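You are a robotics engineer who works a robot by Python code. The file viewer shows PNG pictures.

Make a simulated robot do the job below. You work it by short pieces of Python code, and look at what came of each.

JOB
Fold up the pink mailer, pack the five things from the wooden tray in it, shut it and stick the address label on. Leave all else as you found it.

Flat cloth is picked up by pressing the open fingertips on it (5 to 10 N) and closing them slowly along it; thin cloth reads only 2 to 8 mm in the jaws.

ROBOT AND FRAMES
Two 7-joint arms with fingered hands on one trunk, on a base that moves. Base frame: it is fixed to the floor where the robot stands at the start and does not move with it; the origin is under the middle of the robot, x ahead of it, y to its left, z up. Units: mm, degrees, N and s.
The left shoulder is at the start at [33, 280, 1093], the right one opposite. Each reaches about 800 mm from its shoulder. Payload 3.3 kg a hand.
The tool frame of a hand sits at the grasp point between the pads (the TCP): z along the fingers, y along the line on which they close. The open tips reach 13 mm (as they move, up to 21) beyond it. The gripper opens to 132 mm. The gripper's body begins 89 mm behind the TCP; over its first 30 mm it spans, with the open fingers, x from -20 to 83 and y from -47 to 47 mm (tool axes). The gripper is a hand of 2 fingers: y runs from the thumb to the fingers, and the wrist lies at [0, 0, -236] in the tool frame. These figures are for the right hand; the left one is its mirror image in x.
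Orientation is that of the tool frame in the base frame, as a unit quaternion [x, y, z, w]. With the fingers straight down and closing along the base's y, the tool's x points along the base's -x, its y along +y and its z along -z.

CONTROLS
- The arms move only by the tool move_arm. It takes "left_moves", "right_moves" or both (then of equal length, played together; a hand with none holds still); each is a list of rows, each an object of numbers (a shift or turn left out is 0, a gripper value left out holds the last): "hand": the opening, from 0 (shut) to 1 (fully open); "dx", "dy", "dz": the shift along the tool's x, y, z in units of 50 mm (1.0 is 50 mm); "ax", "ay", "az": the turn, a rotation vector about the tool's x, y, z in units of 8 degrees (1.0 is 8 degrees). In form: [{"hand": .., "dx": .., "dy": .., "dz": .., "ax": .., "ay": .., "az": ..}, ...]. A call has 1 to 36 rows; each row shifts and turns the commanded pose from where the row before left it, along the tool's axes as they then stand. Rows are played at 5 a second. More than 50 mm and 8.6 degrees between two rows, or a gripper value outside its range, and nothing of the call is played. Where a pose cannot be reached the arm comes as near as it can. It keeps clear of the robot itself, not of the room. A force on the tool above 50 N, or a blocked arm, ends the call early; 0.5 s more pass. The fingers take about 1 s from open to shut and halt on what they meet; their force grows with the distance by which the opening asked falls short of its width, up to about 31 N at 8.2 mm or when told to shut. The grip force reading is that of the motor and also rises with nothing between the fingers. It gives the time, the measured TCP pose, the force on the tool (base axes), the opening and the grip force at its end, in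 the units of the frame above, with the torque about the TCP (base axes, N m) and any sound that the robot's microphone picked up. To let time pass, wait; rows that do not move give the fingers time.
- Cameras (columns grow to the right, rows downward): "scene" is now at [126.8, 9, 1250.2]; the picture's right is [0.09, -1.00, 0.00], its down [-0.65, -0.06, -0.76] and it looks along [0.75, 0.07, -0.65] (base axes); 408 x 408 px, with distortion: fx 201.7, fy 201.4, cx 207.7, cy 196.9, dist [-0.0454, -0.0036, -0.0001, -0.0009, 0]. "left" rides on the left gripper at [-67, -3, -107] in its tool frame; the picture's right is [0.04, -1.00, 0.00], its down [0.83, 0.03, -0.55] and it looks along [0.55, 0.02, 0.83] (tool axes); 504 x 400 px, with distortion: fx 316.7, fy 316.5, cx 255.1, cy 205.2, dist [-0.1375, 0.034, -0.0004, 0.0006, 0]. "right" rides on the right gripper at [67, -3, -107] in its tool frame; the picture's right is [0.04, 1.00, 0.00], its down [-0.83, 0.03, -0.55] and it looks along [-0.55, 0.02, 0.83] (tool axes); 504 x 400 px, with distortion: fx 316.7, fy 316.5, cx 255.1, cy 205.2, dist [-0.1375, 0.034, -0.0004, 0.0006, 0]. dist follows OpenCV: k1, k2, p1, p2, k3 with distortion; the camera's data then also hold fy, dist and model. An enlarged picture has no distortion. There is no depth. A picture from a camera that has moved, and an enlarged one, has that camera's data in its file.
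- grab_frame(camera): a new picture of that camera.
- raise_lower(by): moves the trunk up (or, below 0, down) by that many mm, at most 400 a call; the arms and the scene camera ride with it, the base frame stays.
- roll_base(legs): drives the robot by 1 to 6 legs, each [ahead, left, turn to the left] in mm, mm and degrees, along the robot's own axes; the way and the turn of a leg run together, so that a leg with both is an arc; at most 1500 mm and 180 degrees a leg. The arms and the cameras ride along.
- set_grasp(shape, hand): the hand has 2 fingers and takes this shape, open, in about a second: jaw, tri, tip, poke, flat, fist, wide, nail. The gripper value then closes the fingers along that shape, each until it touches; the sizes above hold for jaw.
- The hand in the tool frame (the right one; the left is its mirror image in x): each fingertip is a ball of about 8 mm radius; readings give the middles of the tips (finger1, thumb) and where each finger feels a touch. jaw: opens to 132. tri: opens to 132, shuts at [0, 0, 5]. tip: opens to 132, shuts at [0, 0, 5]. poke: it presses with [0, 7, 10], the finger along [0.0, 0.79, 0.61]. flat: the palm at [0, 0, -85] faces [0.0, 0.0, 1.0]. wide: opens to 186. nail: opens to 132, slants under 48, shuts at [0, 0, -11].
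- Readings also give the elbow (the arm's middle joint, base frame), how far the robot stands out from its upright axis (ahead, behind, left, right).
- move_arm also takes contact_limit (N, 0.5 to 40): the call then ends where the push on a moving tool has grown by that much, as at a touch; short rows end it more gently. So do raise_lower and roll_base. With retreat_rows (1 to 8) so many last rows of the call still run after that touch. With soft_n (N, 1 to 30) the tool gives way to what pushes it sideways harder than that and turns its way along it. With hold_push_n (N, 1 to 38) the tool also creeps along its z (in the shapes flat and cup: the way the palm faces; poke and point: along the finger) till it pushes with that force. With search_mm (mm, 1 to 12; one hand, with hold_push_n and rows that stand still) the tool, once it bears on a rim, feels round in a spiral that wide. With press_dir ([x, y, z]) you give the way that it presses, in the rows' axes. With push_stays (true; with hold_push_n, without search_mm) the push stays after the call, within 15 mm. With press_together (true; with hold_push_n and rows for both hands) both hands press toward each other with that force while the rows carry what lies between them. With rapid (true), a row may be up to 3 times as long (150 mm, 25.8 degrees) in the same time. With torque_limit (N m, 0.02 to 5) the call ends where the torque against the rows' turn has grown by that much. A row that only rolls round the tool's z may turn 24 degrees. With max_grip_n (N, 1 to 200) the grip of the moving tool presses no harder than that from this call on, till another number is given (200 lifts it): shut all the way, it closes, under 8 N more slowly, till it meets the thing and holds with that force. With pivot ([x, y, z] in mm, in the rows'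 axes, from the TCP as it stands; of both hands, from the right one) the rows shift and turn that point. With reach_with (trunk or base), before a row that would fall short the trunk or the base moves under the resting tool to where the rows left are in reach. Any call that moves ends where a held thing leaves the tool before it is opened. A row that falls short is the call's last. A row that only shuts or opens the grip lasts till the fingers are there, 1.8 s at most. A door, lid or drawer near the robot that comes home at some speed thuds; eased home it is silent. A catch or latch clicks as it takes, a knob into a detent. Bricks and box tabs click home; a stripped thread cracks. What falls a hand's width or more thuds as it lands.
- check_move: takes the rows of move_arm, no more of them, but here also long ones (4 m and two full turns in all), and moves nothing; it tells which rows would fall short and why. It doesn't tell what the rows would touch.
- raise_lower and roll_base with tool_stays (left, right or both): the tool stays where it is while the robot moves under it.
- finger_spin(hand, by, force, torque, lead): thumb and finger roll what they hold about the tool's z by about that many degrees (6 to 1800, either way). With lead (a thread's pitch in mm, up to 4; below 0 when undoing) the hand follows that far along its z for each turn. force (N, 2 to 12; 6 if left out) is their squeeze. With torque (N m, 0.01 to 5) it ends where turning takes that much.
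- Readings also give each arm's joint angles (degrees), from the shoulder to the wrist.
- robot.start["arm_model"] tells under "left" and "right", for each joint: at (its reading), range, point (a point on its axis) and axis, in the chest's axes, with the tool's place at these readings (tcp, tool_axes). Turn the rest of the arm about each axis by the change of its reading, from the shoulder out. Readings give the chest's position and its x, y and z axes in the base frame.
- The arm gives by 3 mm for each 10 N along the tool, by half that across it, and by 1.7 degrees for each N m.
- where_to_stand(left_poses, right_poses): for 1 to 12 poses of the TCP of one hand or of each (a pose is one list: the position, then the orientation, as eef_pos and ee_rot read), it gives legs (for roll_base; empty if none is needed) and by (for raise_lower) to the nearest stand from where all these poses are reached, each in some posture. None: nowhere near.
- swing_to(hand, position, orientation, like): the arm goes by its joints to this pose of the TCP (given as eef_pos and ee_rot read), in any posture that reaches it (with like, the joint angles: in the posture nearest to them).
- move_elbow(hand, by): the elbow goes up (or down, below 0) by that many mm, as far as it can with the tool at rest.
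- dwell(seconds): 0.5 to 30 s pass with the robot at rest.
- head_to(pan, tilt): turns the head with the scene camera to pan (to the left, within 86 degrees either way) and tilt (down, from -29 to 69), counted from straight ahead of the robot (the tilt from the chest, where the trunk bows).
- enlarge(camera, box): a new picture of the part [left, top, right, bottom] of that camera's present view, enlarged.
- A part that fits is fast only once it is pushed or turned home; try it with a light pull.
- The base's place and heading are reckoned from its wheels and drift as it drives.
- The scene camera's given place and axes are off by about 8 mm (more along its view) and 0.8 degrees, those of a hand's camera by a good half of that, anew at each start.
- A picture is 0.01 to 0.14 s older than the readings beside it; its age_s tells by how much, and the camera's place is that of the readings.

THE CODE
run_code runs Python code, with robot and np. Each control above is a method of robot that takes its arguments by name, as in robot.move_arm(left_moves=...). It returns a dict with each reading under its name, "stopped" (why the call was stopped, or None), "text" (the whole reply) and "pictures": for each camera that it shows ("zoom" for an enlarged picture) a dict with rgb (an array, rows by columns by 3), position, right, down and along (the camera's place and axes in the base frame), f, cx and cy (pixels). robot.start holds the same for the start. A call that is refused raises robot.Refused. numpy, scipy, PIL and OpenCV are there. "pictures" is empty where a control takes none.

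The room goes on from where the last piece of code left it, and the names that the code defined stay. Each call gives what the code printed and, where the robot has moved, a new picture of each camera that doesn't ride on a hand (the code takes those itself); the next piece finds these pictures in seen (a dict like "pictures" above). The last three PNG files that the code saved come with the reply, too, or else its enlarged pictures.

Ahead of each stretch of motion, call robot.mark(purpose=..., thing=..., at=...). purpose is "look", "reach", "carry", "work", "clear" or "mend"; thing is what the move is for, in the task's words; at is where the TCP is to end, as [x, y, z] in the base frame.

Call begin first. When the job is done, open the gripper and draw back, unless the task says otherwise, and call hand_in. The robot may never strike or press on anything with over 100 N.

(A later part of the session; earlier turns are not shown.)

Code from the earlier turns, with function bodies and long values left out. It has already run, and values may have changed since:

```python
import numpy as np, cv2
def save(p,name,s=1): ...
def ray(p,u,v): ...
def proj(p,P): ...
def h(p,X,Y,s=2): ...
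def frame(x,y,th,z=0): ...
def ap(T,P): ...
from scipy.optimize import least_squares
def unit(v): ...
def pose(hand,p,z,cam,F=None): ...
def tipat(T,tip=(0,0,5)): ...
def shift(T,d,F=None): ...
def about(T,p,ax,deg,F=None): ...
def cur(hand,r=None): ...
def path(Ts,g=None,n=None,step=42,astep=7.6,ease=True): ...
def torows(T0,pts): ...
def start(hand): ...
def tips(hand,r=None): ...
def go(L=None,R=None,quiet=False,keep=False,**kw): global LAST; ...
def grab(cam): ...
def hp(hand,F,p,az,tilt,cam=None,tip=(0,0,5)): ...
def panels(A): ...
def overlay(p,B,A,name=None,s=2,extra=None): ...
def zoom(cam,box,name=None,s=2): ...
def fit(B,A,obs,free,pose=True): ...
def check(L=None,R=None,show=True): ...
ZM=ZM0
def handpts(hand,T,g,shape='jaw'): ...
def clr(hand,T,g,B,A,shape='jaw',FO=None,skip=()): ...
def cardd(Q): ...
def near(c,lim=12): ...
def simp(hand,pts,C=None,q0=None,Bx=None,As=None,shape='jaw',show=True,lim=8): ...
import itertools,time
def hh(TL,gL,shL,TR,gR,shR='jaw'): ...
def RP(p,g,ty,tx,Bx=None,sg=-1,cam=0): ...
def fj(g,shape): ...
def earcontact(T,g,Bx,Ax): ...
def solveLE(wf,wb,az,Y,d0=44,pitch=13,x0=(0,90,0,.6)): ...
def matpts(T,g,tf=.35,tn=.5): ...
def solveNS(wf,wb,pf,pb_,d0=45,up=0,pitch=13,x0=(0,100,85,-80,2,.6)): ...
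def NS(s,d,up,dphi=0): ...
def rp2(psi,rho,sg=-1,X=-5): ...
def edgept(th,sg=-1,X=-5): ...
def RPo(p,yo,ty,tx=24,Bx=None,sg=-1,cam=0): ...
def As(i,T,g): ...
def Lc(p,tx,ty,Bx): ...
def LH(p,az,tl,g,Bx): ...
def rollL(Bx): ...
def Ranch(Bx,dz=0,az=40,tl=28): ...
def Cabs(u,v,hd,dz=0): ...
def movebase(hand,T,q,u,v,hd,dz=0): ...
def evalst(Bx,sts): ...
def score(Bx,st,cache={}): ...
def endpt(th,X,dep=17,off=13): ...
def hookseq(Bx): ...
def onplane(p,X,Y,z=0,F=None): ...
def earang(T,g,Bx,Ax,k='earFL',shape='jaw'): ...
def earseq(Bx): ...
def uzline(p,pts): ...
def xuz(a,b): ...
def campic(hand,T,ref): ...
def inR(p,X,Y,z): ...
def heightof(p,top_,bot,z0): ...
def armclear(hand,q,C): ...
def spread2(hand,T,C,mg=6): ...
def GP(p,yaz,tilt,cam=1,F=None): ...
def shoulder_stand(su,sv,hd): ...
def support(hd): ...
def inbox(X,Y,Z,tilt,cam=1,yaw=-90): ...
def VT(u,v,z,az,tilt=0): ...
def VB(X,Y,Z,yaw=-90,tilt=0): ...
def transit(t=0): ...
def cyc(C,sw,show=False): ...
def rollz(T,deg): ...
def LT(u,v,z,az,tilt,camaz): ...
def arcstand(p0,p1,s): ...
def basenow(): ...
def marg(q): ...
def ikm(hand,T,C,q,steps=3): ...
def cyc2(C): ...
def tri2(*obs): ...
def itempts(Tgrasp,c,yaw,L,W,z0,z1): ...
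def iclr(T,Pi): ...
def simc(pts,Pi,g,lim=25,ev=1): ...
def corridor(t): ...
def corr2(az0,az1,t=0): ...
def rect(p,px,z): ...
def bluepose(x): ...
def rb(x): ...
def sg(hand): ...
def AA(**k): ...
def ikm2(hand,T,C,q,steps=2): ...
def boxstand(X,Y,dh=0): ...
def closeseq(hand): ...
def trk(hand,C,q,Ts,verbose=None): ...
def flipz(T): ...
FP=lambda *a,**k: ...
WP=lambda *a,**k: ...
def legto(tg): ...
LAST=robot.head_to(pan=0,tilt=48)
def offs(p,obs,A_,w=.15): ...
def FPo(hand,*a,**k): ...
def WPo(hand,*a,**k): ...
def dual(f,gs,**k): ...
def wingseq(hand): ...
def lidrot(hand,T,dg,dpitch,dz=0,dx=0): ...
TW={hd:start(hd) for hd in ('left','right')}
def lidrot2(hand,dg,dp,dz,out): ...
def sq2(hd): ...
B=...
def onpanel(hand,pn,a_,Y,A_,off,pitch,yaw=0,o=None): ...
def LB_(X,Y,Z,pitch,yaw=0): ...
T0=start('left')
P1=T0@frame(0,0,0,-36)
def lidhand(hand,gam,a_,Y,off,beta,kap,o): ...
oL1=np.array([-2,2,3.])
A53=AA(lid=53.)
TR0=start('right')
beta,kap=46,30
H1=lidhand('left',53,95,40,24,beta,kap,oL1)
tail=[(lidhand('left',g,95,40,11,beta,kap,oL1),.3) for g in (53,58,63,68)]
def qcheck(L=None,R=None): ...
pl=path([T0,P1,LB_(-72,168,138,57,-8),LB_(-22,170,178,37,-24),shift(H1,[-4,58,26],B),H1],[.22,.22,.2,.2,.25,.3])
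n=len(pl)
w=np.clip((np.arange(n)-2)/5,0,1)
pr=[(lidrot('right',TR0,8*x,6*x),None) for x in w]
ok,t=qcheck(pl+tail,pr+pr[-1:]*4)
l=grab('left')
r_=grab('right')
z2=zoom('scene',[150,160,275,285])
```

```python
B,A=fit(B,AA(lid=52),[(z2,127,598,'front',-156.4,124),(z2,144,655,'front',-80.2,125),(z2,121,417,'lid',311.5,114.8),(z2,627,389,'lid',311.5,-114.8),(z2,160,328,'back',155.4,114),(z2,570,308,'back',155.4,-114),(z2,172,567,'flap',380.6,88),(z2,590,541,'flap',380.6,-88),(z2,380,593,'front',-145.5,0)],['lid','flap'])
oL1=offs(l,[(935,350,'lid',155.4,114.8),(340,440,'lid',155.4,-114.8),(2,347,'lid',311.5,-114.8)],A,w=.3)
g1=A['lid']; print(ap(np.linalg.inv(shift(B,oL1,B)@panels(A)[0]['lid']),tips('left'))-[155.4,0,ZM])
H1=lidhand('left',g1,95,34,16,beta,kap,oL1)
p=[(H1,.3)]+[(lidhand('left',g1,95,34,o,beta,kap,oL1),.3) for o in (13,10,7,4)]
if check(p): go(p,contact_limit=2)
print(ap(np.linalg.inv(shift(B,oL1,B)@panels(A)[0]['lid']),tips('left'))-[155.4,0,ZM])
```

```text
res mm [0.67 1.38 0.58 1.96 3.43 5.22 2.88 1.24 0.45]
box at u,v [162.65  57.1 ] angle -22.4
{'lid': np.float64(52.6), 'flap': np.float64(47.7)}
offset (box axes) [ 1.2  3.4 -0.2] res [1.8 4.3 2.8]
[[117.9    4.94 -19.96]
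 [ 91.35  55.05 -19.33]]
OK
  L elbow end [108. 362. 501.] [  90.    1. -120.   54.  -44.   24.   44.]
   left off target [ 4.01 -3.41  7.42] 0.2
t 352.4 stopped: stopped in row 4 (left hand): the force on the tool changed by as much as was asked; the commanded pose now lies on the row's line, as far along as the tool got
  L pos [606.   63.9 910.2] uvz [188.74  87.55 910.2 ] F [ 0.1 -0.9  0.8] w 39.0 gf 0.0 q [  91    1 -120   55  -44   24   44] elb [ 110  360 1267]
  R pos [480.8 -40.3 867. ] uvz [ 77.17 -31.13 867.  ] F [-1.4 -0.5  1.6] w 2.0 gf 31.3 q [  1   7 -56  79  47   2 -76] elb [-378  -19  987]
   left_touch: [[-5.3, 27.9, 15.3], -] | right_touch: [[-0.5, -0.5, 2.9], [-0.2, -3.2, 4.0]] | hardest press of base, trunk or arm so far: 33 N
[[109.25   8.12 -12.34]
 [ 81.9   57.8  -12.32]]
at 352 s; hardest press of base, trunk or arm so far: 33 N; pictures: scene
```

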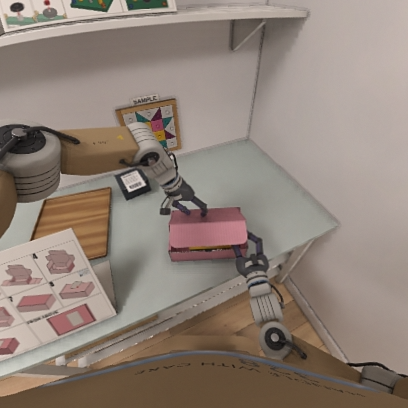

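```python
oR1=np.array([1.,-1,5.]); Af=dict(A)
def flaphand(gam,phi,r,off,pitch=64,yaw=20,Y=25,o=None):
    F=panels(AA(lid=gam,flap=phi))[0]['flap']; return hp('right',B,ap(F,[311.5+r,Y,ZM-off])+(oR1 if o is None else o),yaw,pitch)
def RB_(X,Y,Z,pitch,yaw=0): return hp('right',B,(X,Y,Z),yaw,pitch)
TR0=start('right'); print((np.linalg.inv(B)@TR0).round(2))
H2=flaphand(g1,A['flap'],45,27)
pr=path([TR0,TR0@frame(0,0,0,-40),RB_(-138,-100,128,78,12),RB_(-146,-50,172,70,17),shift(H2,[-18,-22,6],B),H2],[.2,.2,.15,.05,0,0])
tailR=[(flaphand(g,p,45,13),0.) for g,p in ((53,50),(53,65),(54,80),(54,95),(55,105),(60,105),(65,105),(70,103))]
simp('right',pr,Bx=shift(B,oR1,B),lim=30); check(None,pr+tailR)
print([hh(lidhand('left',g,95,34,12,beta,kap,oL1),.3,'jaw',flaphand(g,p,45,13),0) for g,p in ((53,50),(55,105),(70,103))],hh(cur('left'),.3,'jaw',H2,0))
simp('right',tailR,Bx=shift(B,oR1,B),As=lambda i,T,g:AA(lid=(53,53,54,54,55,60,65,70)[i],flap=(50,65,80,95,105,105,105,103)[i]),lim=30)
```

```text
[[  -0.11   -0.08    0.99  -44.08]
 [  -0.02    1.      0.08 -114.81]
 [  -0.99   -0.01   -0.11  103.91]
 [   0.      0.      0.      1.  ]]
0 [ -67 -117  101] [ -1   9 -57  82  48   2 -76] e 0.0 elb [-391  -23  225] wingR:11(Ftip) front:15(Fdist) sideR:17(Ttip) spR:17(Ttip) earFR:20(Ttip) inR:20(Ttip)
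1 [-108 -115  108] [ -6  14 -60  93  49  -1 -80] e 0.0 elb [-427  -35  229] front:27(Ttip) sideR:28(Ttip) earFR:29(Ttip)
2 [-143 -102  123] [-10  19 -63 104  49  -6 -85] e 0.0 elb [-454  -49  236] 
3 [-152  -73  148] [-10  18 -64 114  49 -18 -94] e 0.0 elb [-451  -41  234] flap:23(Ttip)
4 [-149  -44  174] [  -8   12  -65  120   51  -29 -105] e 0.0 elb [-433  -19  228] flap:23(Ttip)
5 [-128  -13  194] [  -4    3  -63  120   53  -40 -113] e 0.0 elb [-394   11  225] flap:25(Ttip)
6 [-108   11  196] [   0   -2  -62  114   52  -43 -114] e 0.0 elb [-364   27  227] flap:23(Ttip)
7 [-98  23 192] [   2   -4  -62  110   50  -43 -111] e 0.0 elb [-352   31  228] flap:17(Ttip)
OK
  R elbow min v -49.0 end [-359.   14.  226.] [  2.  -0. -59.  89.  36. -26. -89.]
[(65, 'Fprox', 'Ttip'), (56, 'Ftip', 'Ttip'), (56, 'Ftip', 'Ttip')] (64, 'Fprox', 'Ttip')
0 [-96  23 175] [   3   -2  -63  107   48  -41 -105] e 0.0 elb [-351   18  227] flap:3(Ttip)
1 [-95  23 163] [   3   -1  -63  105   46  -39 -102] e 0.0 elb [-354   15  227] flap:2(Ttip)
2 [-92  23 148] [  3   0 -62 102  44 -37 -98] e 0.0 elb [-354   11  227] flap:1(Ttip)
3 [-85  23 138] [  4   0 -61  99  41 -36 -95] e 0.0 elb [-350    8  227] flap:1(Ttip)
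4 [-80  23 130] [  4   0 -61  96  39 -35 -93] e 0.0 elb [-348    7  227] flap:1(Ttip)
5 [-84  23 116] [  4   0 -61  94  38 -32 -91] e 0.0 elb [-351    7  227] flap:1(Ttip) front:28(Ftip)
6 [-87  23 102] [  3   0 -61  91  38 -30 -89] e 0.0 elb [-354    7  226] flap:1(Ttip) front:14(Ftip)
7 [-90  23  89] [  3   0 -61  89  37 -27 -88] e 0.0 elb [-356    8  226] front:0(Ttip) flap:1(Ttip)
at 352 s; hardest press of base, trunk or arm so far: 33 N; pictures: scene
```

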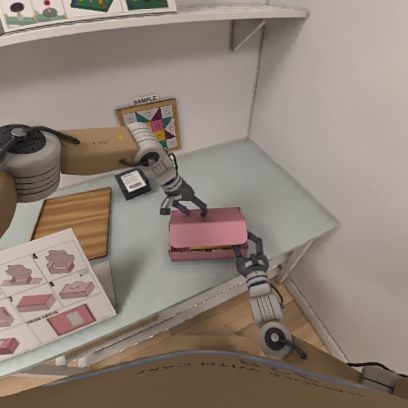

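```python
H2=flaphand(g1,A['flap'],43,25)
pr=path([TR0,TR0@frame(0,0,0,-40),RB_(-138,-100,128,78,12),RB_(-146,-50,172,70,17),shift(H2,[-18,-22,6],B),H2],[.2,.2,.15,.05,0,0])
if check(None,pr):
    robot.mark(purpose='reach',thing="mailer's tuck flap",at=[float(x) for x in flaphand(g1,A['flap'],43,13)[:3,3]])
    go(None,[(TR0,.2)],keep=True,quiet=True); print(LAST['stopped'],LAST['right_width'])
    if not LAST['stopped']: go(None,pr,keep=True,max_grip_n=15)
r_=grab('right'); overlay(r_,shift(B,oR1,B),A,'r.png'); z2=zoom('scene',[150,160,275,285]); overlay(z2,B,A,'z2.png',extra=np.r_[tips('left'),tips('right')]);
```

```text
OK
  R elbow min v -50.0 end [-351.   29.  228.] [   2.   -4.  -61.  109.   50.  -43. -110.]
None 26.1
   right off target [2.18 0.49 1.2 ] 0.4
t 356.5 stopped: None
  L pos [607.1  65.4 910.6] uvz [189.65  89.18 910.6 ] F [ 1.2 -1.   1.5] w 40.2 gf 0.0 q [  91    2 -120   55  -44   24   44] elb [ 110  366 1268]
  R pos [507.1 103.4 957.3] uvz [ 85.76 114.71 957.3 ] F [0.3 0.7 1. ] w 0.0 gf 15.0 q [   1   -4  -61  110   50  -42 -112] elb [-352   37  989]
   left_touch: [[-4.1, 28.2, 15.0], -] | hardest press of base, trunk or arm so far: 33 N
at 356 s; hardest press of base, trunk or arm so far: 33 N; pictures: scene, r.png, z2.png
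```

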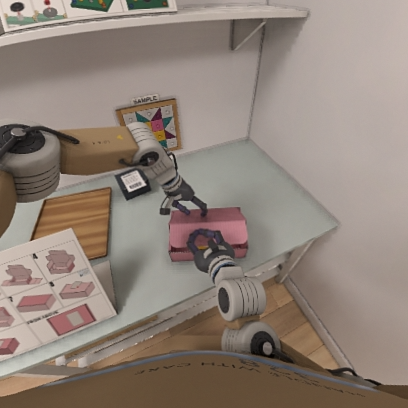

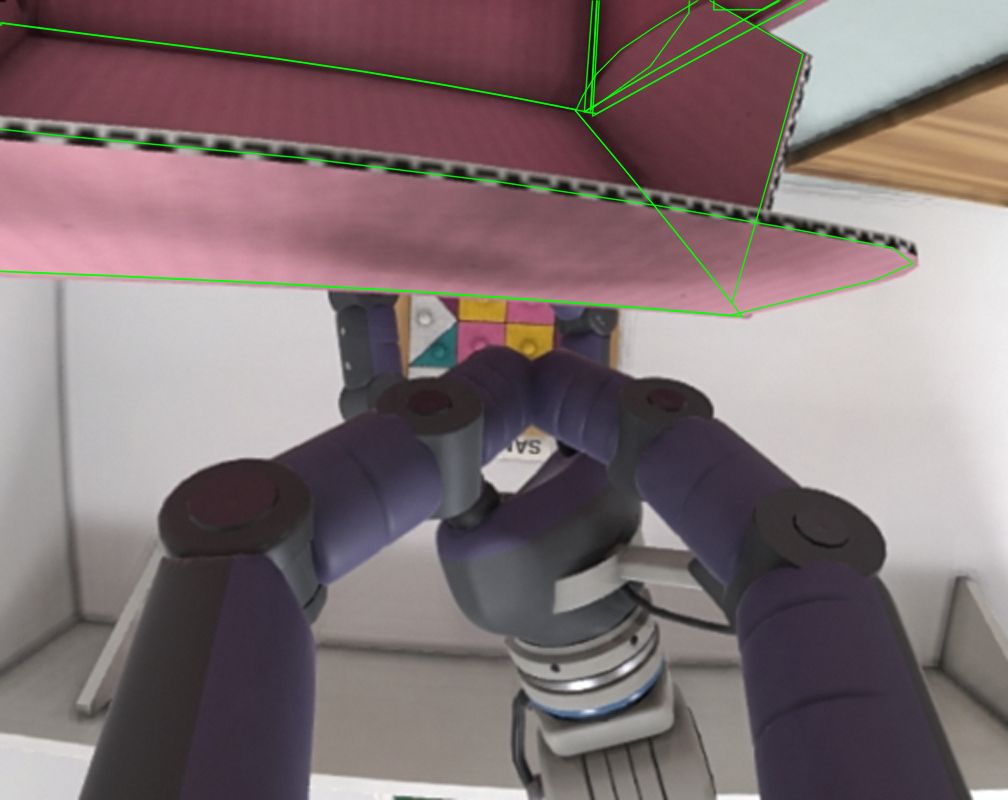

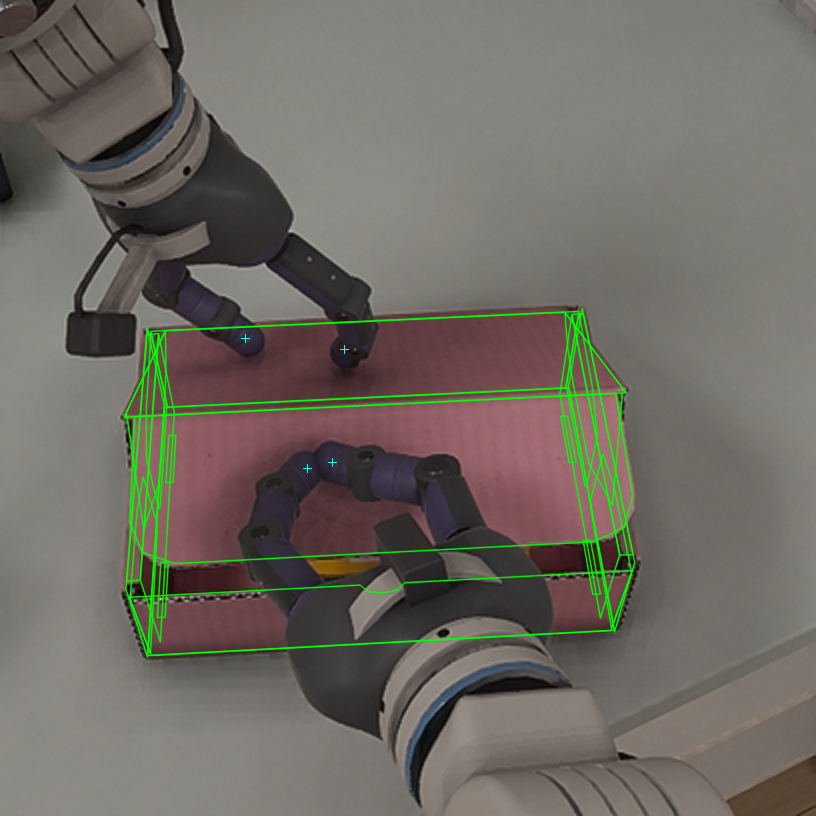

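```python
sq_=[(g1,48),(g1+.5,62),(g1+1,78),(g1+1.5,92),(g1+2,105)]
n=9
pr=path([start('right')]+[flaphand(g,p,43,12.5) for g,p in sq_],n=n)
TL0=cur('left'); hgL=ap(panels(A)[0]['lid'],[155.4,0,ZM]); BoL=shift(B,oL1,B)
def lidpush(dg): return about(TL0,hgL,[0,-1,0],dg,BoL)
pl=[(lidpush(2.5*x),None) for x in np.linspace(0.1,1,n)]
if check(pl,pr):
    robot.mark(purpose='work',thing="mailer's tuck flap",at=[float(x) for x in flaphand(70,103,35,12.5)[:3,3]])
    go(pl,pr,keep=True)
A2=AA(lid=g1+2,flap=104)
r_=grab('right'); overlay(r_,shift(B,oR1,B),A2,'r.png'); z2=zoom('scene',[150,160,275,285]); overlay(z2,B,A2,'z2.png',extra=np.r_[tips('left'),tips('right')]);
```

```text
OK
  R elbow min v 17.0 end [-352.   17.  227.] [  2.  -1. -58.  97.  37. -34. -95.]
  L elbow end [114. 372. 505.] [  91.    3. -119.   59.  -43.   19.   45.]
   left off target [-0.37 -1.04  0.24] 0.3
   right off target [-0.71 -0.48  1.56] 0.4
t 358.8 stopped: None
  L pos [604.   65.9 907.8] uvz [186.51  89.3  907.8 ] F [0.2 0.  0. ] w 39.7 gf 0.0 q [  91    4 -118   61  -43   18   45] elb [ 116  376 1267]
  R pos [519.   94.1 900.5] uvz [ 98.7  106.93 900.5 ] F [-2.1  0.7  2.7] w 0.0 gf 14.9 q [  2  -1 -58  98  38 -34 -96] elb [-352   16  988]
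   hardest press of base, trunk or arm so far: 33 N
at 359 s; hardest press of base, trunk or arm so far: 33 N; pictures: scene, r.png, z2.png
```

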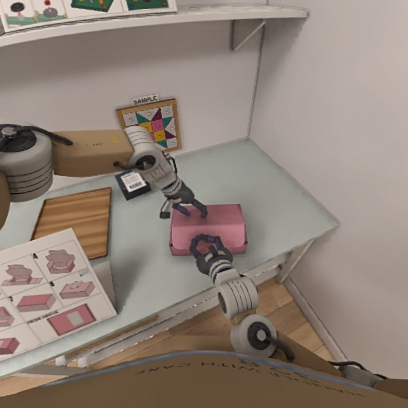

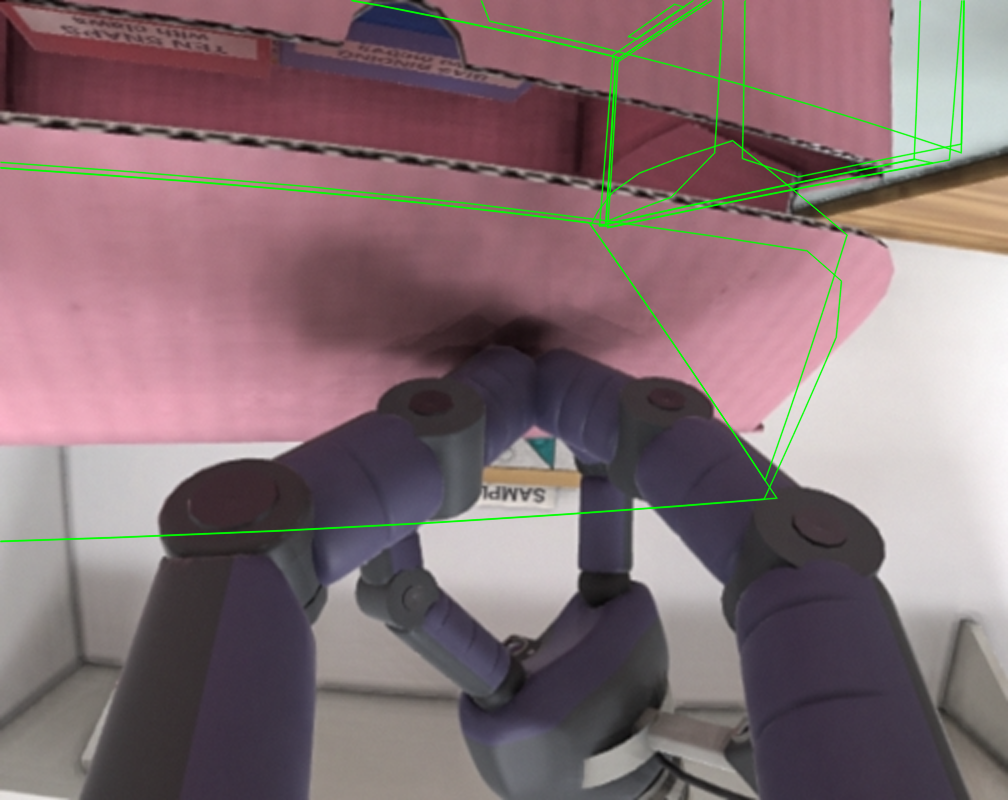

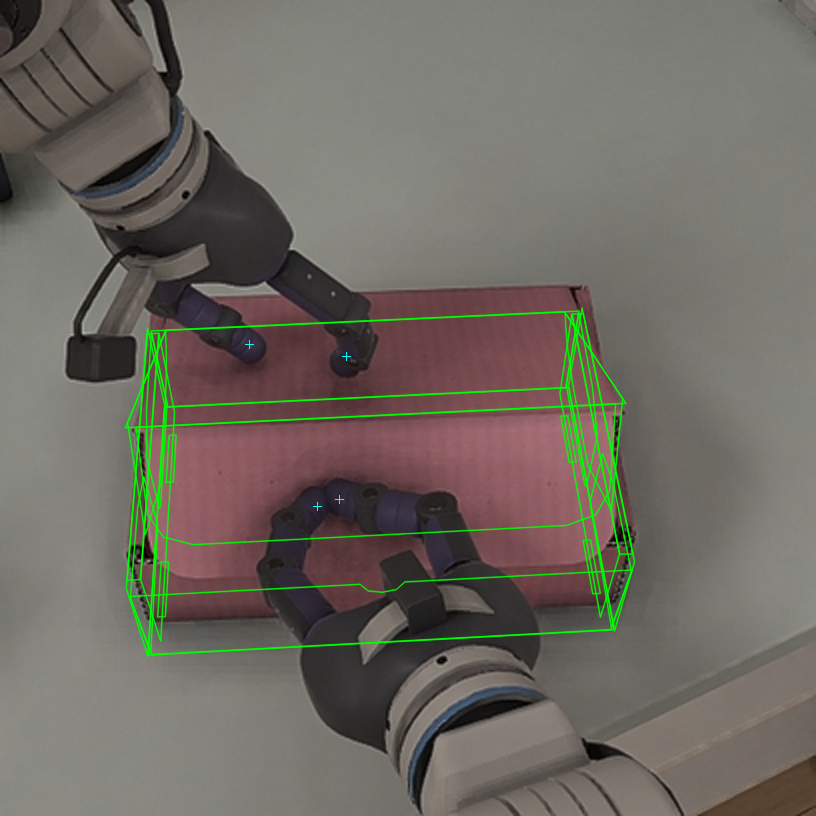

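```python
save(z2,'z2.png',2)
Bb_=B.copy()
B,A=fit(B@frame(22,0,-1),AA(lid=63,flap=78),[(z2,133,560,'front',-156.4,124),(z2,143,620,'front',-80.2,125),(z2,135,427,'lid',311.5,114.8),(z2,621,409,'lid',311.5,-114.8),(z2,573,288,'back',155.4,-114),(z2,185,577,'flap',380.6,88),(z2,578,564,'flap',380.6,-88),(z2,618,603,'front',-80.2,-125),(z2,631,541,'front',-156.4,-124)],['lid','flap'])
print((np.linalg.inv(Bb_)@B).round(2))
overlay(r_,shift(B,oR1,B),A,'r.png')
F_=panels(A)[0]; print('tip',ap(F_['flap'],[380.6,0,ZM]).round(1),'wall top',ap(F_['front'],[-156.4,0,ZM]).round(1))
print('R',(ap(np.linalg.inv(shift(B,oR1,B)@F_['flap']),tips('right'))-[311.5,0,ZM]).round(1),'L',(ap(np.linalg.inv(shift(B,oL1,B)@F_['lid']),tips('left'))-[155.4,0,ZM]).round(1))
LAST=robot.dwell(seconds=0.5) if False else LAST
```

```text
res mm [0.86 5.06 0.35 1.54 3.95 1.93 0.67 3.93 1.12]
box at u,v [177.58  47.67] angle -23.7
{'lid': np.float64(61.2), 'flap': np.float64(49.0)}
[[ 1.    0.02  0.   17.4 ]
 [-0.02  1.    0.   -3.03]
 [ 0.    0.    1.    0.  ]
 [ 0.    0.    0.    1.  ]]
tip [-122.1    0.   127.7] wall top [-85.1   0.   76.9]
R [[42.1 30.9  5.2]
 [39.3 20.8  5.6]] L [[123.2  11.8 -17.4]
 [ 96.3  61.3 -13.5]]
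at 359 s; hardest press of base, trunk or arm so far: 33 N; pictures: z2.png, r.png
```

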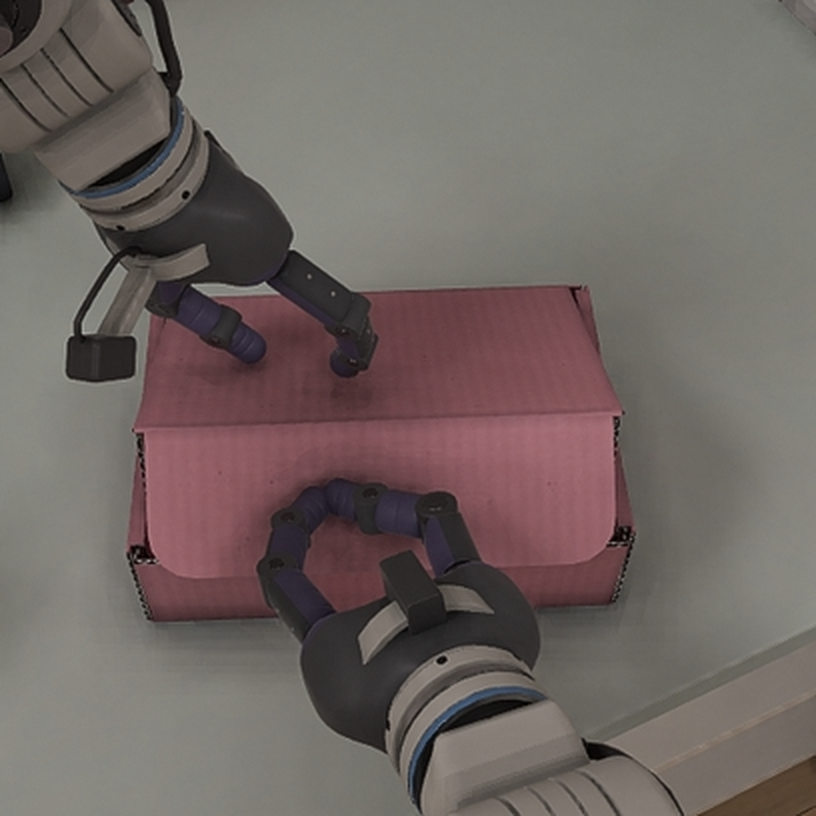

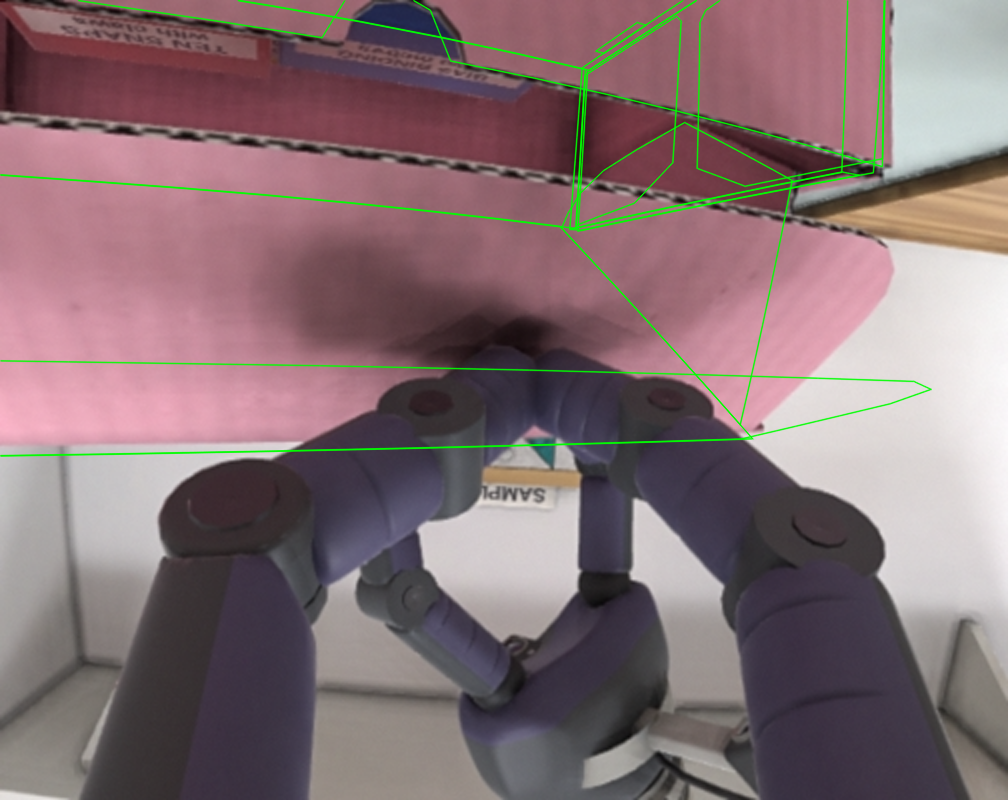

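```python
for ph in (70,74,78,82,86):
    F_=panels(AA(flap=ph))[0]; P_=ap(shift(B,oR1,B)@F_['flap'],np.array([[380.6,y,ZM] for y in (-30,20,90)])); print(ph,(proj(r_,P_)*2).round().tolist(),(proj(z2,ap(B@F_['flap'],np.array([[380.6,88,ZM]])))*2).round().tolist(),ap(F_['flap'],[380.6,0,ZM]).round(),(ap(np.linalg.inv(shift(B,oR1,B)@F_['flap']),tips('right'))-[311.5,0,ZM]).round(1).tolist())
```

```text
70 [[172.0, 175.0], [546.0, 215.0], [867.0, 263.0]] [[196.0, 572.0]] [-109.    0.  106.] [[41.2, 30.9, -10.3], [38.7, 20.8, -8.9]]
74 [[176.0, 152.0], [538.0, 194.0], [855.0, 246.0]] [[197.0, 569.0]] [-106.    0.  103.] [[40.4, 30.9, -13.1], [37.9, 20.8, -11.6]]
78 [[180.0, 133.0], [530.0, 176.0], [842.0, 231.0]] [[198.0, 565.0]] [-102.    0.   99.] [[39.4, 30.9, -15.9], [37.0, 20.8, -14.2]]
82 [[183.0, 118.0], [521.0, 162.0], [828.0, 218.0]] [[199.0, 561.0]] [-99.   0.  96.] [[38.2, 30.9, -18.6], [36.0, 20.8, -16.7]]
86 [[187.0, 106.0], [513.0, 150.0], [814.0, 207.0]] [[200.0, 557.0]] [-95.   0.  94.] [[36.8, 30.9, -21.2], [34.7, 20.8, -19.2]]
at 359 s; hardest press of base, trunk or arm so far: 33 N; pictures: none, as the robot has not moved
```

```python
A['flap']=77.; g1=A['lid']
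for beta,kap,a_,Y in ((42,25,22,30),(42,35,22,35),(42,35,22,45),(41,30,30,35)):
    H=lidhand('left',g1,a_,Y,20,beta,kap,oL1); Hc=lidhand('left',g1,a_,Y,9,beta,kap,oL1)
    p=path([start('left'),lidhand('left',g1,70,Y,27,(beta+50)/2,kap,oL1),H],[.3,.15,0.])+[(Hc,0.)]
    print(beta,kap,a_,Y,len(p),qcheck(p),near(clr('left',shift(Hc,[0,0,0]),0,shift(B,oL1,B),A),30)); check(p,show=False)
P_,R_,L_=handpts('left',Hc,0); d_=ap(np.linalg.inv(shift(B,oL1,B)@panels(A)[0]['lid']),P_); print([(L_[i],round(-d_[i,2]-R_[i])) for i in range(len(L_)) if L_[i] in('cam','palm')])
```

```text
42 25 22 30 5 (True, 'every row is in reach') lid:-1(Ftip) back:11(Ttip) flap:16(cam) wingL:22(cam)
  L elbow end [ 51. 307. 433.] [  77.  -14. -135.   17.  -32.   30.   43.]
42 35 22 35 5 (True, 'every row is in reach') lid:-0(Ftip) back:10(Ttip) wingL:12(cam) flap:23(cam)
  L elbow end [ 58. 321. 419.] [  74.  -11. -138.   13.  -22.   41.   39.]
42 35 22 45 5 (True, 'every row is in reach') lid:-0(Ftip) back:10(Ttip) wingL:13(cam) flap:25(cam)
  L elbow end [ 69. 329. 428.] [  76.   -8. -132.   18.  -26.   37.   34.]
41 30 30 35 3 (True, 'every row is in reach') lid:-0(Ftip) wingL:12(cam) flap:13(cam) back:18(Ttip)
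  L elbow end [ 86. 341. 452.] [  80.   -4. -125.   34.  -31.   22.   36.]
[('palm', 62), ('palm', 75), ('palm', 62), ('palm', 75), ('palm', 62), ('palm', 75), ('cam', 10), ('cam', 50)]
at 359 s; hardest press of base, trunk or arm so far: 33 N; pictures: scene
```

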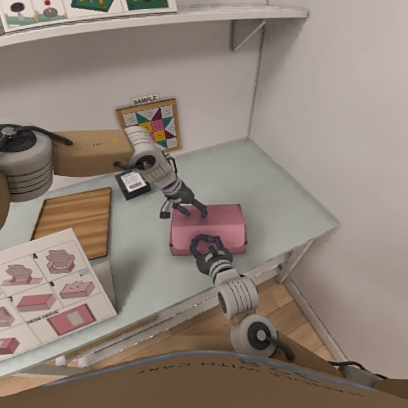

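```python
beta,kap,a_,Y=42,24,27,34
H=lidhand('left',g1,a_,Y,15,beta,kap,oL1)
p=path([start('left'),lidhand('left',g1,70,Y,25,45,27,oL1),H],[.3,.12,0.],n=5)
for T,g in p: print(near(clr('left',T,g,shift(B,oL1,B),A),20))
if check(p+[(lidhand('left',g1,a_,Y,7,beta,kap,oL1),0.)]):
    robot.mark(purpose='work',thing="mailer's lid",at=[float(x) for x in H[:3,3]])
    go(p,keep=True,max_grip_n=15)
    nl=(B@panels(A)[0]['lid'])[:3,2]; pdL=[float(x) for x in H[:3,:3].T@nl]
    go([(H,0.)]*5,hold_push_n=6,press_dir=pdL,push_stays=True)
r_=grab('right'); overlay(r_,shift(B,oR1,B),A,'r.png'); z2=zoom('scene',[150,160,275,285]); overlay(z2,B,A,'z2.png',extra=np.r_[tips('left'),tips('right')]);
```

```text
lid:9(Ttip)
lid:15(Ttip)
lid:15(Ftip)
lid:9(Ftip)
lid:6(Ftip) back:18(Ttip) flap:20(cam)
OK
  L elbow end [ 69. 321. 448.] [  80.  -10. -128.   28.  -35.   22.   41.]
   left off target [-0.9  -0.55  1.42] 0.4
t 360.8 stopped: None
  L pos [663.1  26.4 869.5] uvz [249.98  57.29 869.5 ] F [ 0.3  0.5 -0.5] w 0.0 gf 15.0 q [  82   -8 -125   33  -36   19   41] elb [  80  324 1220]
  R pos [518.9  94.3 900.3] uvz [ 98.58 107.11 900.3 ] F [-1.4  0.7  2. ] w 0.0 gf 15.3 q [  2  -1 -58  98  38 -34 -96] elb [-355   15  990]
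   hardest press of base, trunk or arm so far: 33 N
   left off target [-1.6   0.55 -1.48] 0.6
t 362.0 stopped: None
  L pos [662.4  27.5 866.6] uvz [249.15  58.3  866.6 ] F [ 2.3 -1.9  5.5] w 0.0 gf 15.0 q [  82   -7 -125   34  -36   18   41] elb [  80  329 1219]
  R pos [518.7  94.3 900.1] uvz [ 98.38 107.09 900.1 ] F [-1.4  1.9  1.4] w 0.0 gf 14.5 q [  2  -1 -58  98  38 -34 -96] elb [-355   15  990]
   left_mean force: [1.75, -1.16, 3.79] | right_mean force: [-1.68, 1.03, 1.64] | hardest press of base, trunk or arm so far: 33 N
at 362 s; hardest press of base, trunk or arm so far: 33 N; pictures: scene, r.png, z2.png
```

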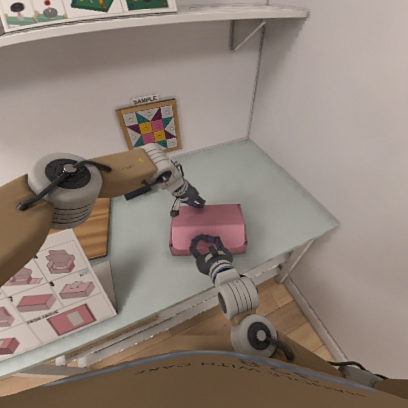

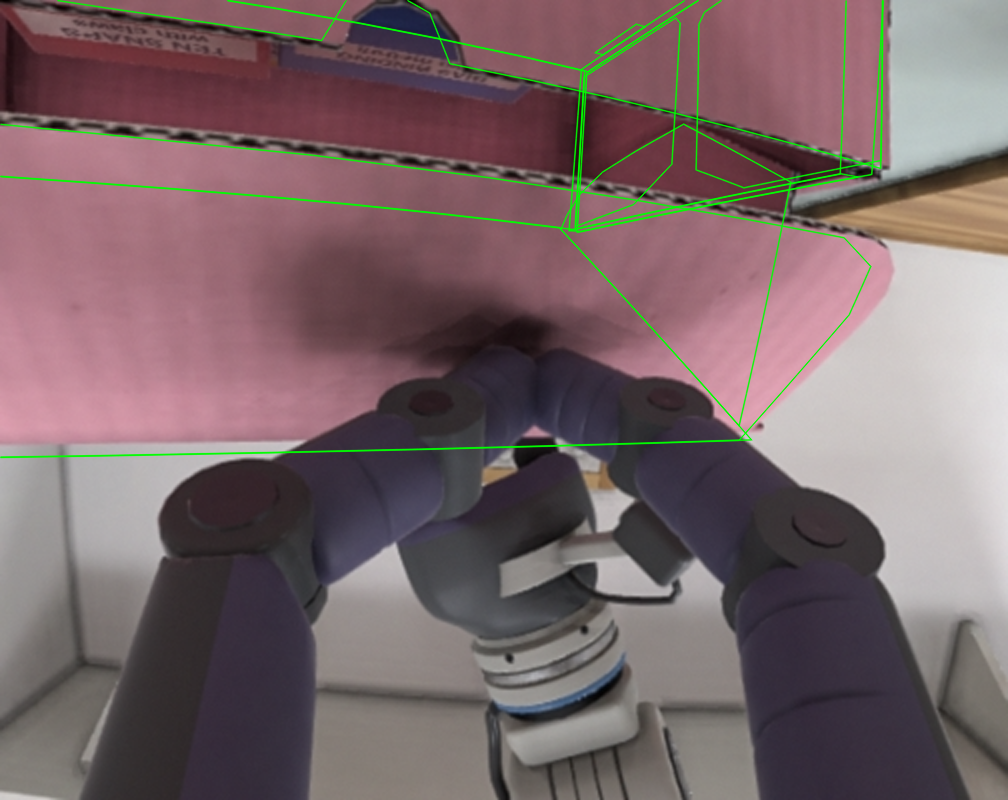

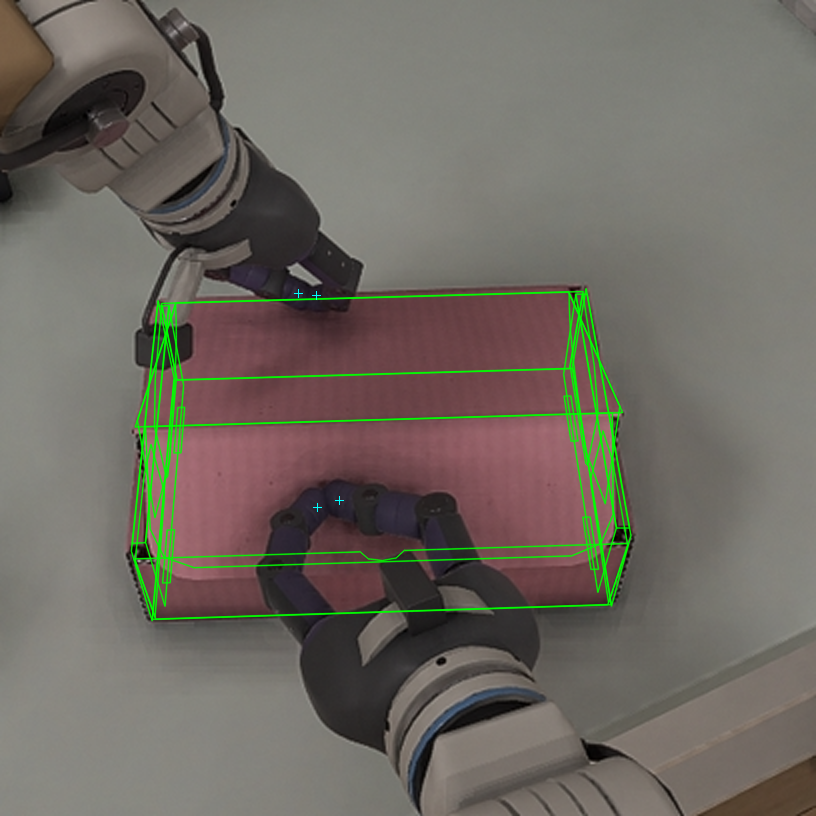

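```python
TR0=start('right'); ref=flaphand(g1,77,38.5,12.5)
def frel(g,p,r=38.5): return shift(TR0,flaphand(g,p,r,12.5)[:3,3]-ref[:3,3])
pr=path([TR0,frel(60.3,88),frel(60,97),frel(60,107)],n=5)
if check(None,pr):
    robot.mark(purpose='work',thing="mailer's tuck flap",at=[float(x) for x in frel(69,104)[:3,3]])
    go(None,pr,keep=True)
A2=AA(lid=60,flap=104)
r_=grab('right'); overlay(r_,shift(B,oR1,B),A2,'r.png'); z2=zoom('scene',[150,160,275,285]); overlay(z2,B,A2,'z2.png',extra=np.r_[tips('left'),tips('right')]);
```

```text
OK
  R elbow min v 13.0 end [-341.   13.  230.] [  5.  -2. -56.  92.  34. -32. -91.]
   right off target [-2.44 -0.44  2.41] 0.3
t 363.3 stopped: None
  L pos [662.4  27.5 866.8] uvz [249.15  58.3  866.8 ] F [ 3.9 -2.9  5.7] w 0.0 gf 15.1 q [  82   -8 -125   34  -36   18   41] elb [  78  329 1217]
  R pos [530.8  86.1 889.8] uvz [111.39 100.42 889.8 ] F [-7.1  4.   3.5] w 0.0 gf 15.5 q [  4  -2 -57  94  35 -32 -93] elb [-344   13  987]
   hardest press of base, trunk or arm so far: 33 N
at 363 s; hardest press of base, trunk or arm so far: 33 N; pictures: scene, r.png, z2.png
```

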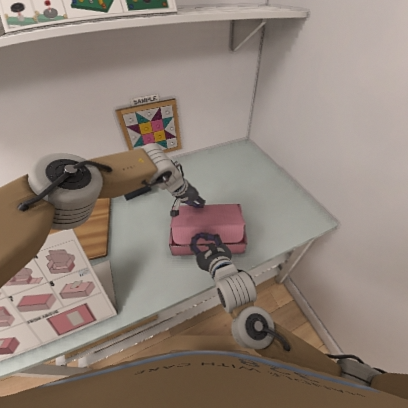

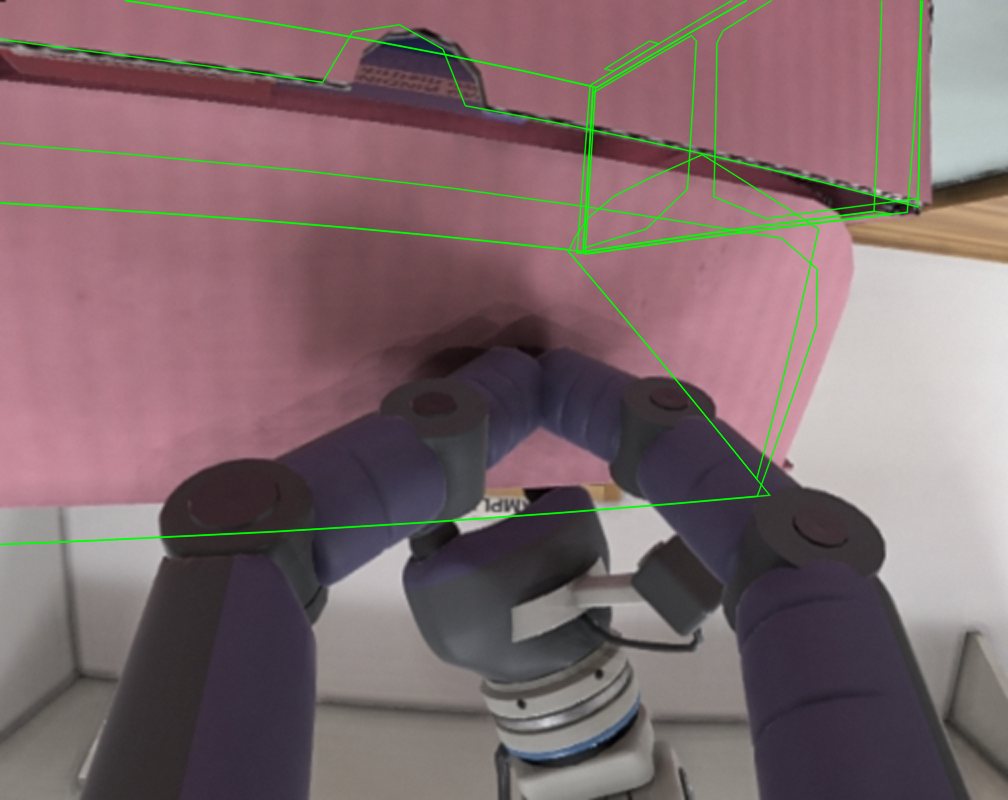

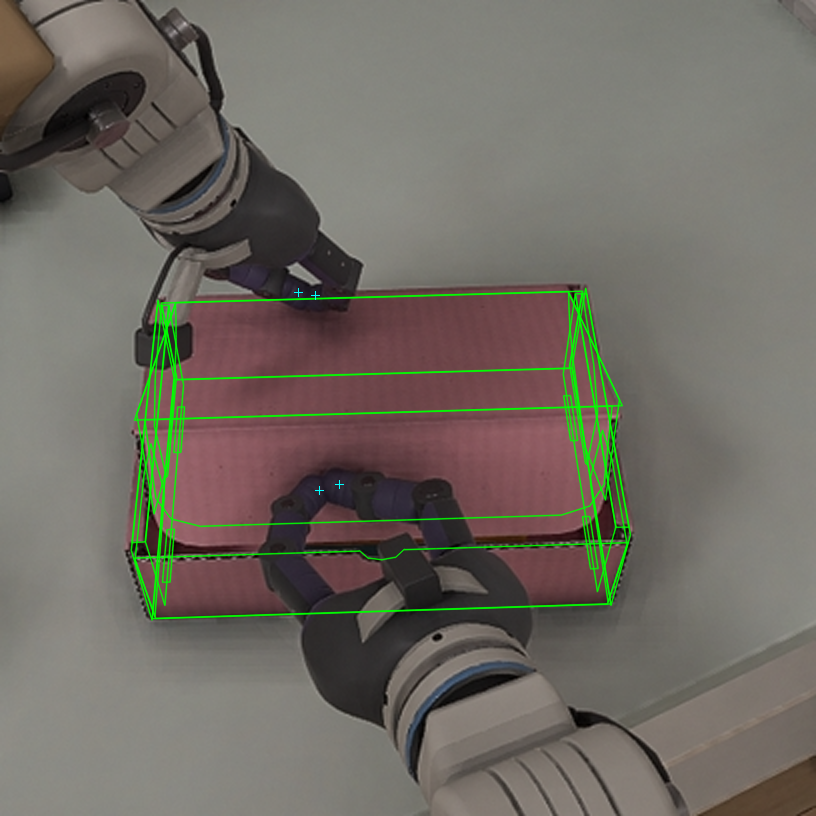

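```python
def linefit(obs,A0,free,o0):
    """obs: (pic,X,Y,panel,x0,useoff): the pixel lies on the panel's line x=x0"""
    def un(x): An=dict(A0); An.update({k:A0[k]+v for k,v in zip(free,x)}); return An,o0+np.array([x[-2],0,x[-1]])
    def res(x):
        An,o=un(x); F,_=panels(An); out=[]
        for p,X,Y,pn,x0,u in obs:
            T=(shift(B,o,B) if u else B)@F[pn]; oo,d=ray(*h(p,X,Y)); n=unit(np.cross(d,T[:3,1])); out.append((ap(T,[x0,0,ZM-1])-oo)@n)
        return np.r_[out,x[:-2]*.01,x[-2:]*.25]
    s=least_squares(res,np.zeros(len(free)+2)); An,o=un(s.x); F,_=panels(An)
    print({k:round(float(An[k]),1) for k in free},'off',o.round(1),'res',s.fun[:len(obs)].round(1),'tip',ap(F['flap'],[380.6,0,ZM]).round(1),'wall top',ap(F['front'],[-156.4,0,ZM]).round(1)); return An,o
A2,o2=linefit([(r_,0,81,'flap',380.6,1),(r_,500,131,'flap',380.6,1),(r_,5,506,'lid',311.5,1),(r_,788,466,'lid',311.5,1),(r_,10,46,'front',-156.4,1),(r_,600,131,'front',-156.4,1),
 (z2,136,431,'lid',311.5,0),(z2,619,412,'lid',311.5,0),(z2,200,546,'flap',380.6,0),(z2,550,536,'flap',380.6,0),(z2,200,556,'front',-156.4,0),(z2,550,546,'front',-156.4,0)],AA(lid=62,flap=97),['lid','flap','front'],oR1)
print((ap(np.linalg.inv(shift(B,o2,B)@panels(A2)[0]['flap']),tips('right'))-[311.5,0,ZM]).round(1))
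z3=zoom('scene',[200,220,255,275],'z3.png')
```

```text
{'lid': 62.7, 'flap': 97.7, 'front': 87.2} off [ 3.6 -1.   3. ] res [ 0.1  2.3 -0.3  0.6 -1.6 -0.9 -0.5 -2.6 -0.1  0.3  0.3  0.8] tip [-82.3   0.   82.7] wall top [-84.   0.  77.]
[[ 30.6  30.2 -14.8]
 [ 28.9  20.9 -13.3]]
at 363 s; hardest press of base, trunk or arm so far: 33 N; pictures: z3.png
```

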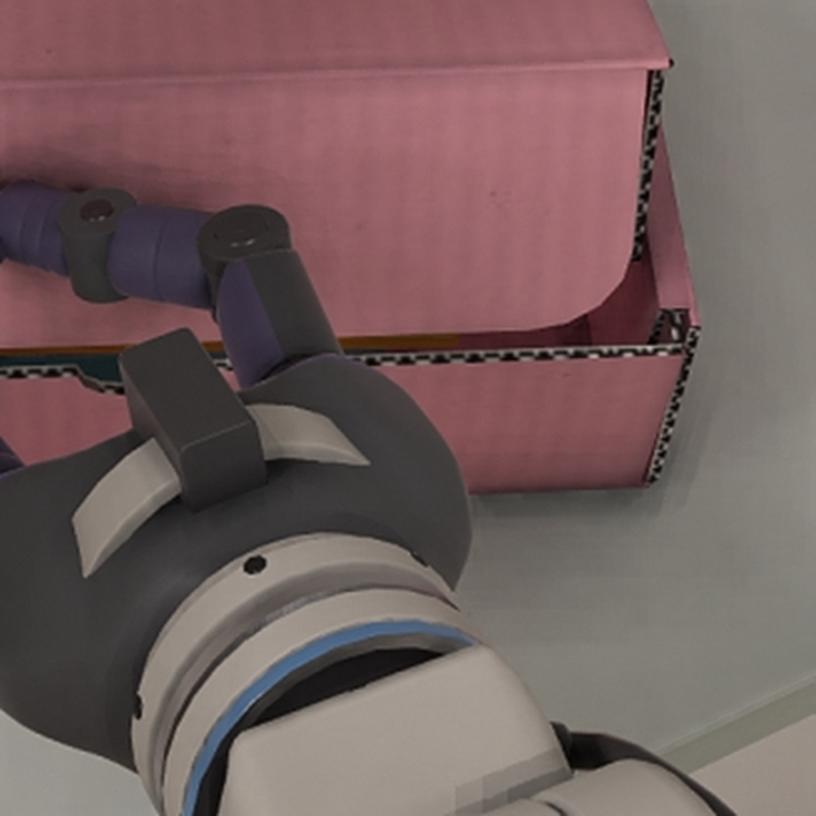

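```python
A=A2; oR1=o2; TR0=start('right'); ref=flaphand(62.7,97.7,30,12.5)
def frel(g,p,r=30): return shift(TR0,flaphand(g,p,r,12.5)[:3,3]-ref[:3,3])
pr=[(frel(62.6,103),None),(frel(62.8,108),None),(frel(64.5,108),None),(frel(67,108),None)]
if check(None,pr): go(None,pr,keep=True)
A2=AA(lid=66.5,flap=105)
r_=grab('right'); overlay(r_,shift(B,oR1,B),A2,'r.png'); z2=zoom('scene',[150,160,275,285]); overlay(z2,B,A2,'z2.png'); z3=zoom('scene',[200,220,255,275],'z3.png')
```

```text
OK
  R elbow min v 12.0 end [-340.   13.  230.] [  5.  -2. -56.  88.  32. -29. -89.]
   right off target [-1.8   1.19  1.24] 0.4
t 364.7 stopped: None
  L pos [661.9  27.9 866.2] uvz [248.61  58.63 866.2 ] F [ 2.4 -0.7  5.4] w 0.0 gf 15.0 q [  82   -8 -125   34  -36   18   41] elb [  80  330 1219]
  R pos [533.   86.8 873.3] uvz [113.49 101.39 873.3 ] F [-6.5  2.   2.6] w 0.0 gf 14.5 q [  4  -2 -56  90  33 -30 -90] elb [-343   13  992]
   hardest press of base, trunk or arm so far: 33 N
at 365 s; hardest press of base, trunk or arm so far: 33 N; pictures: scene, r.png, z2.png, z3.png
```

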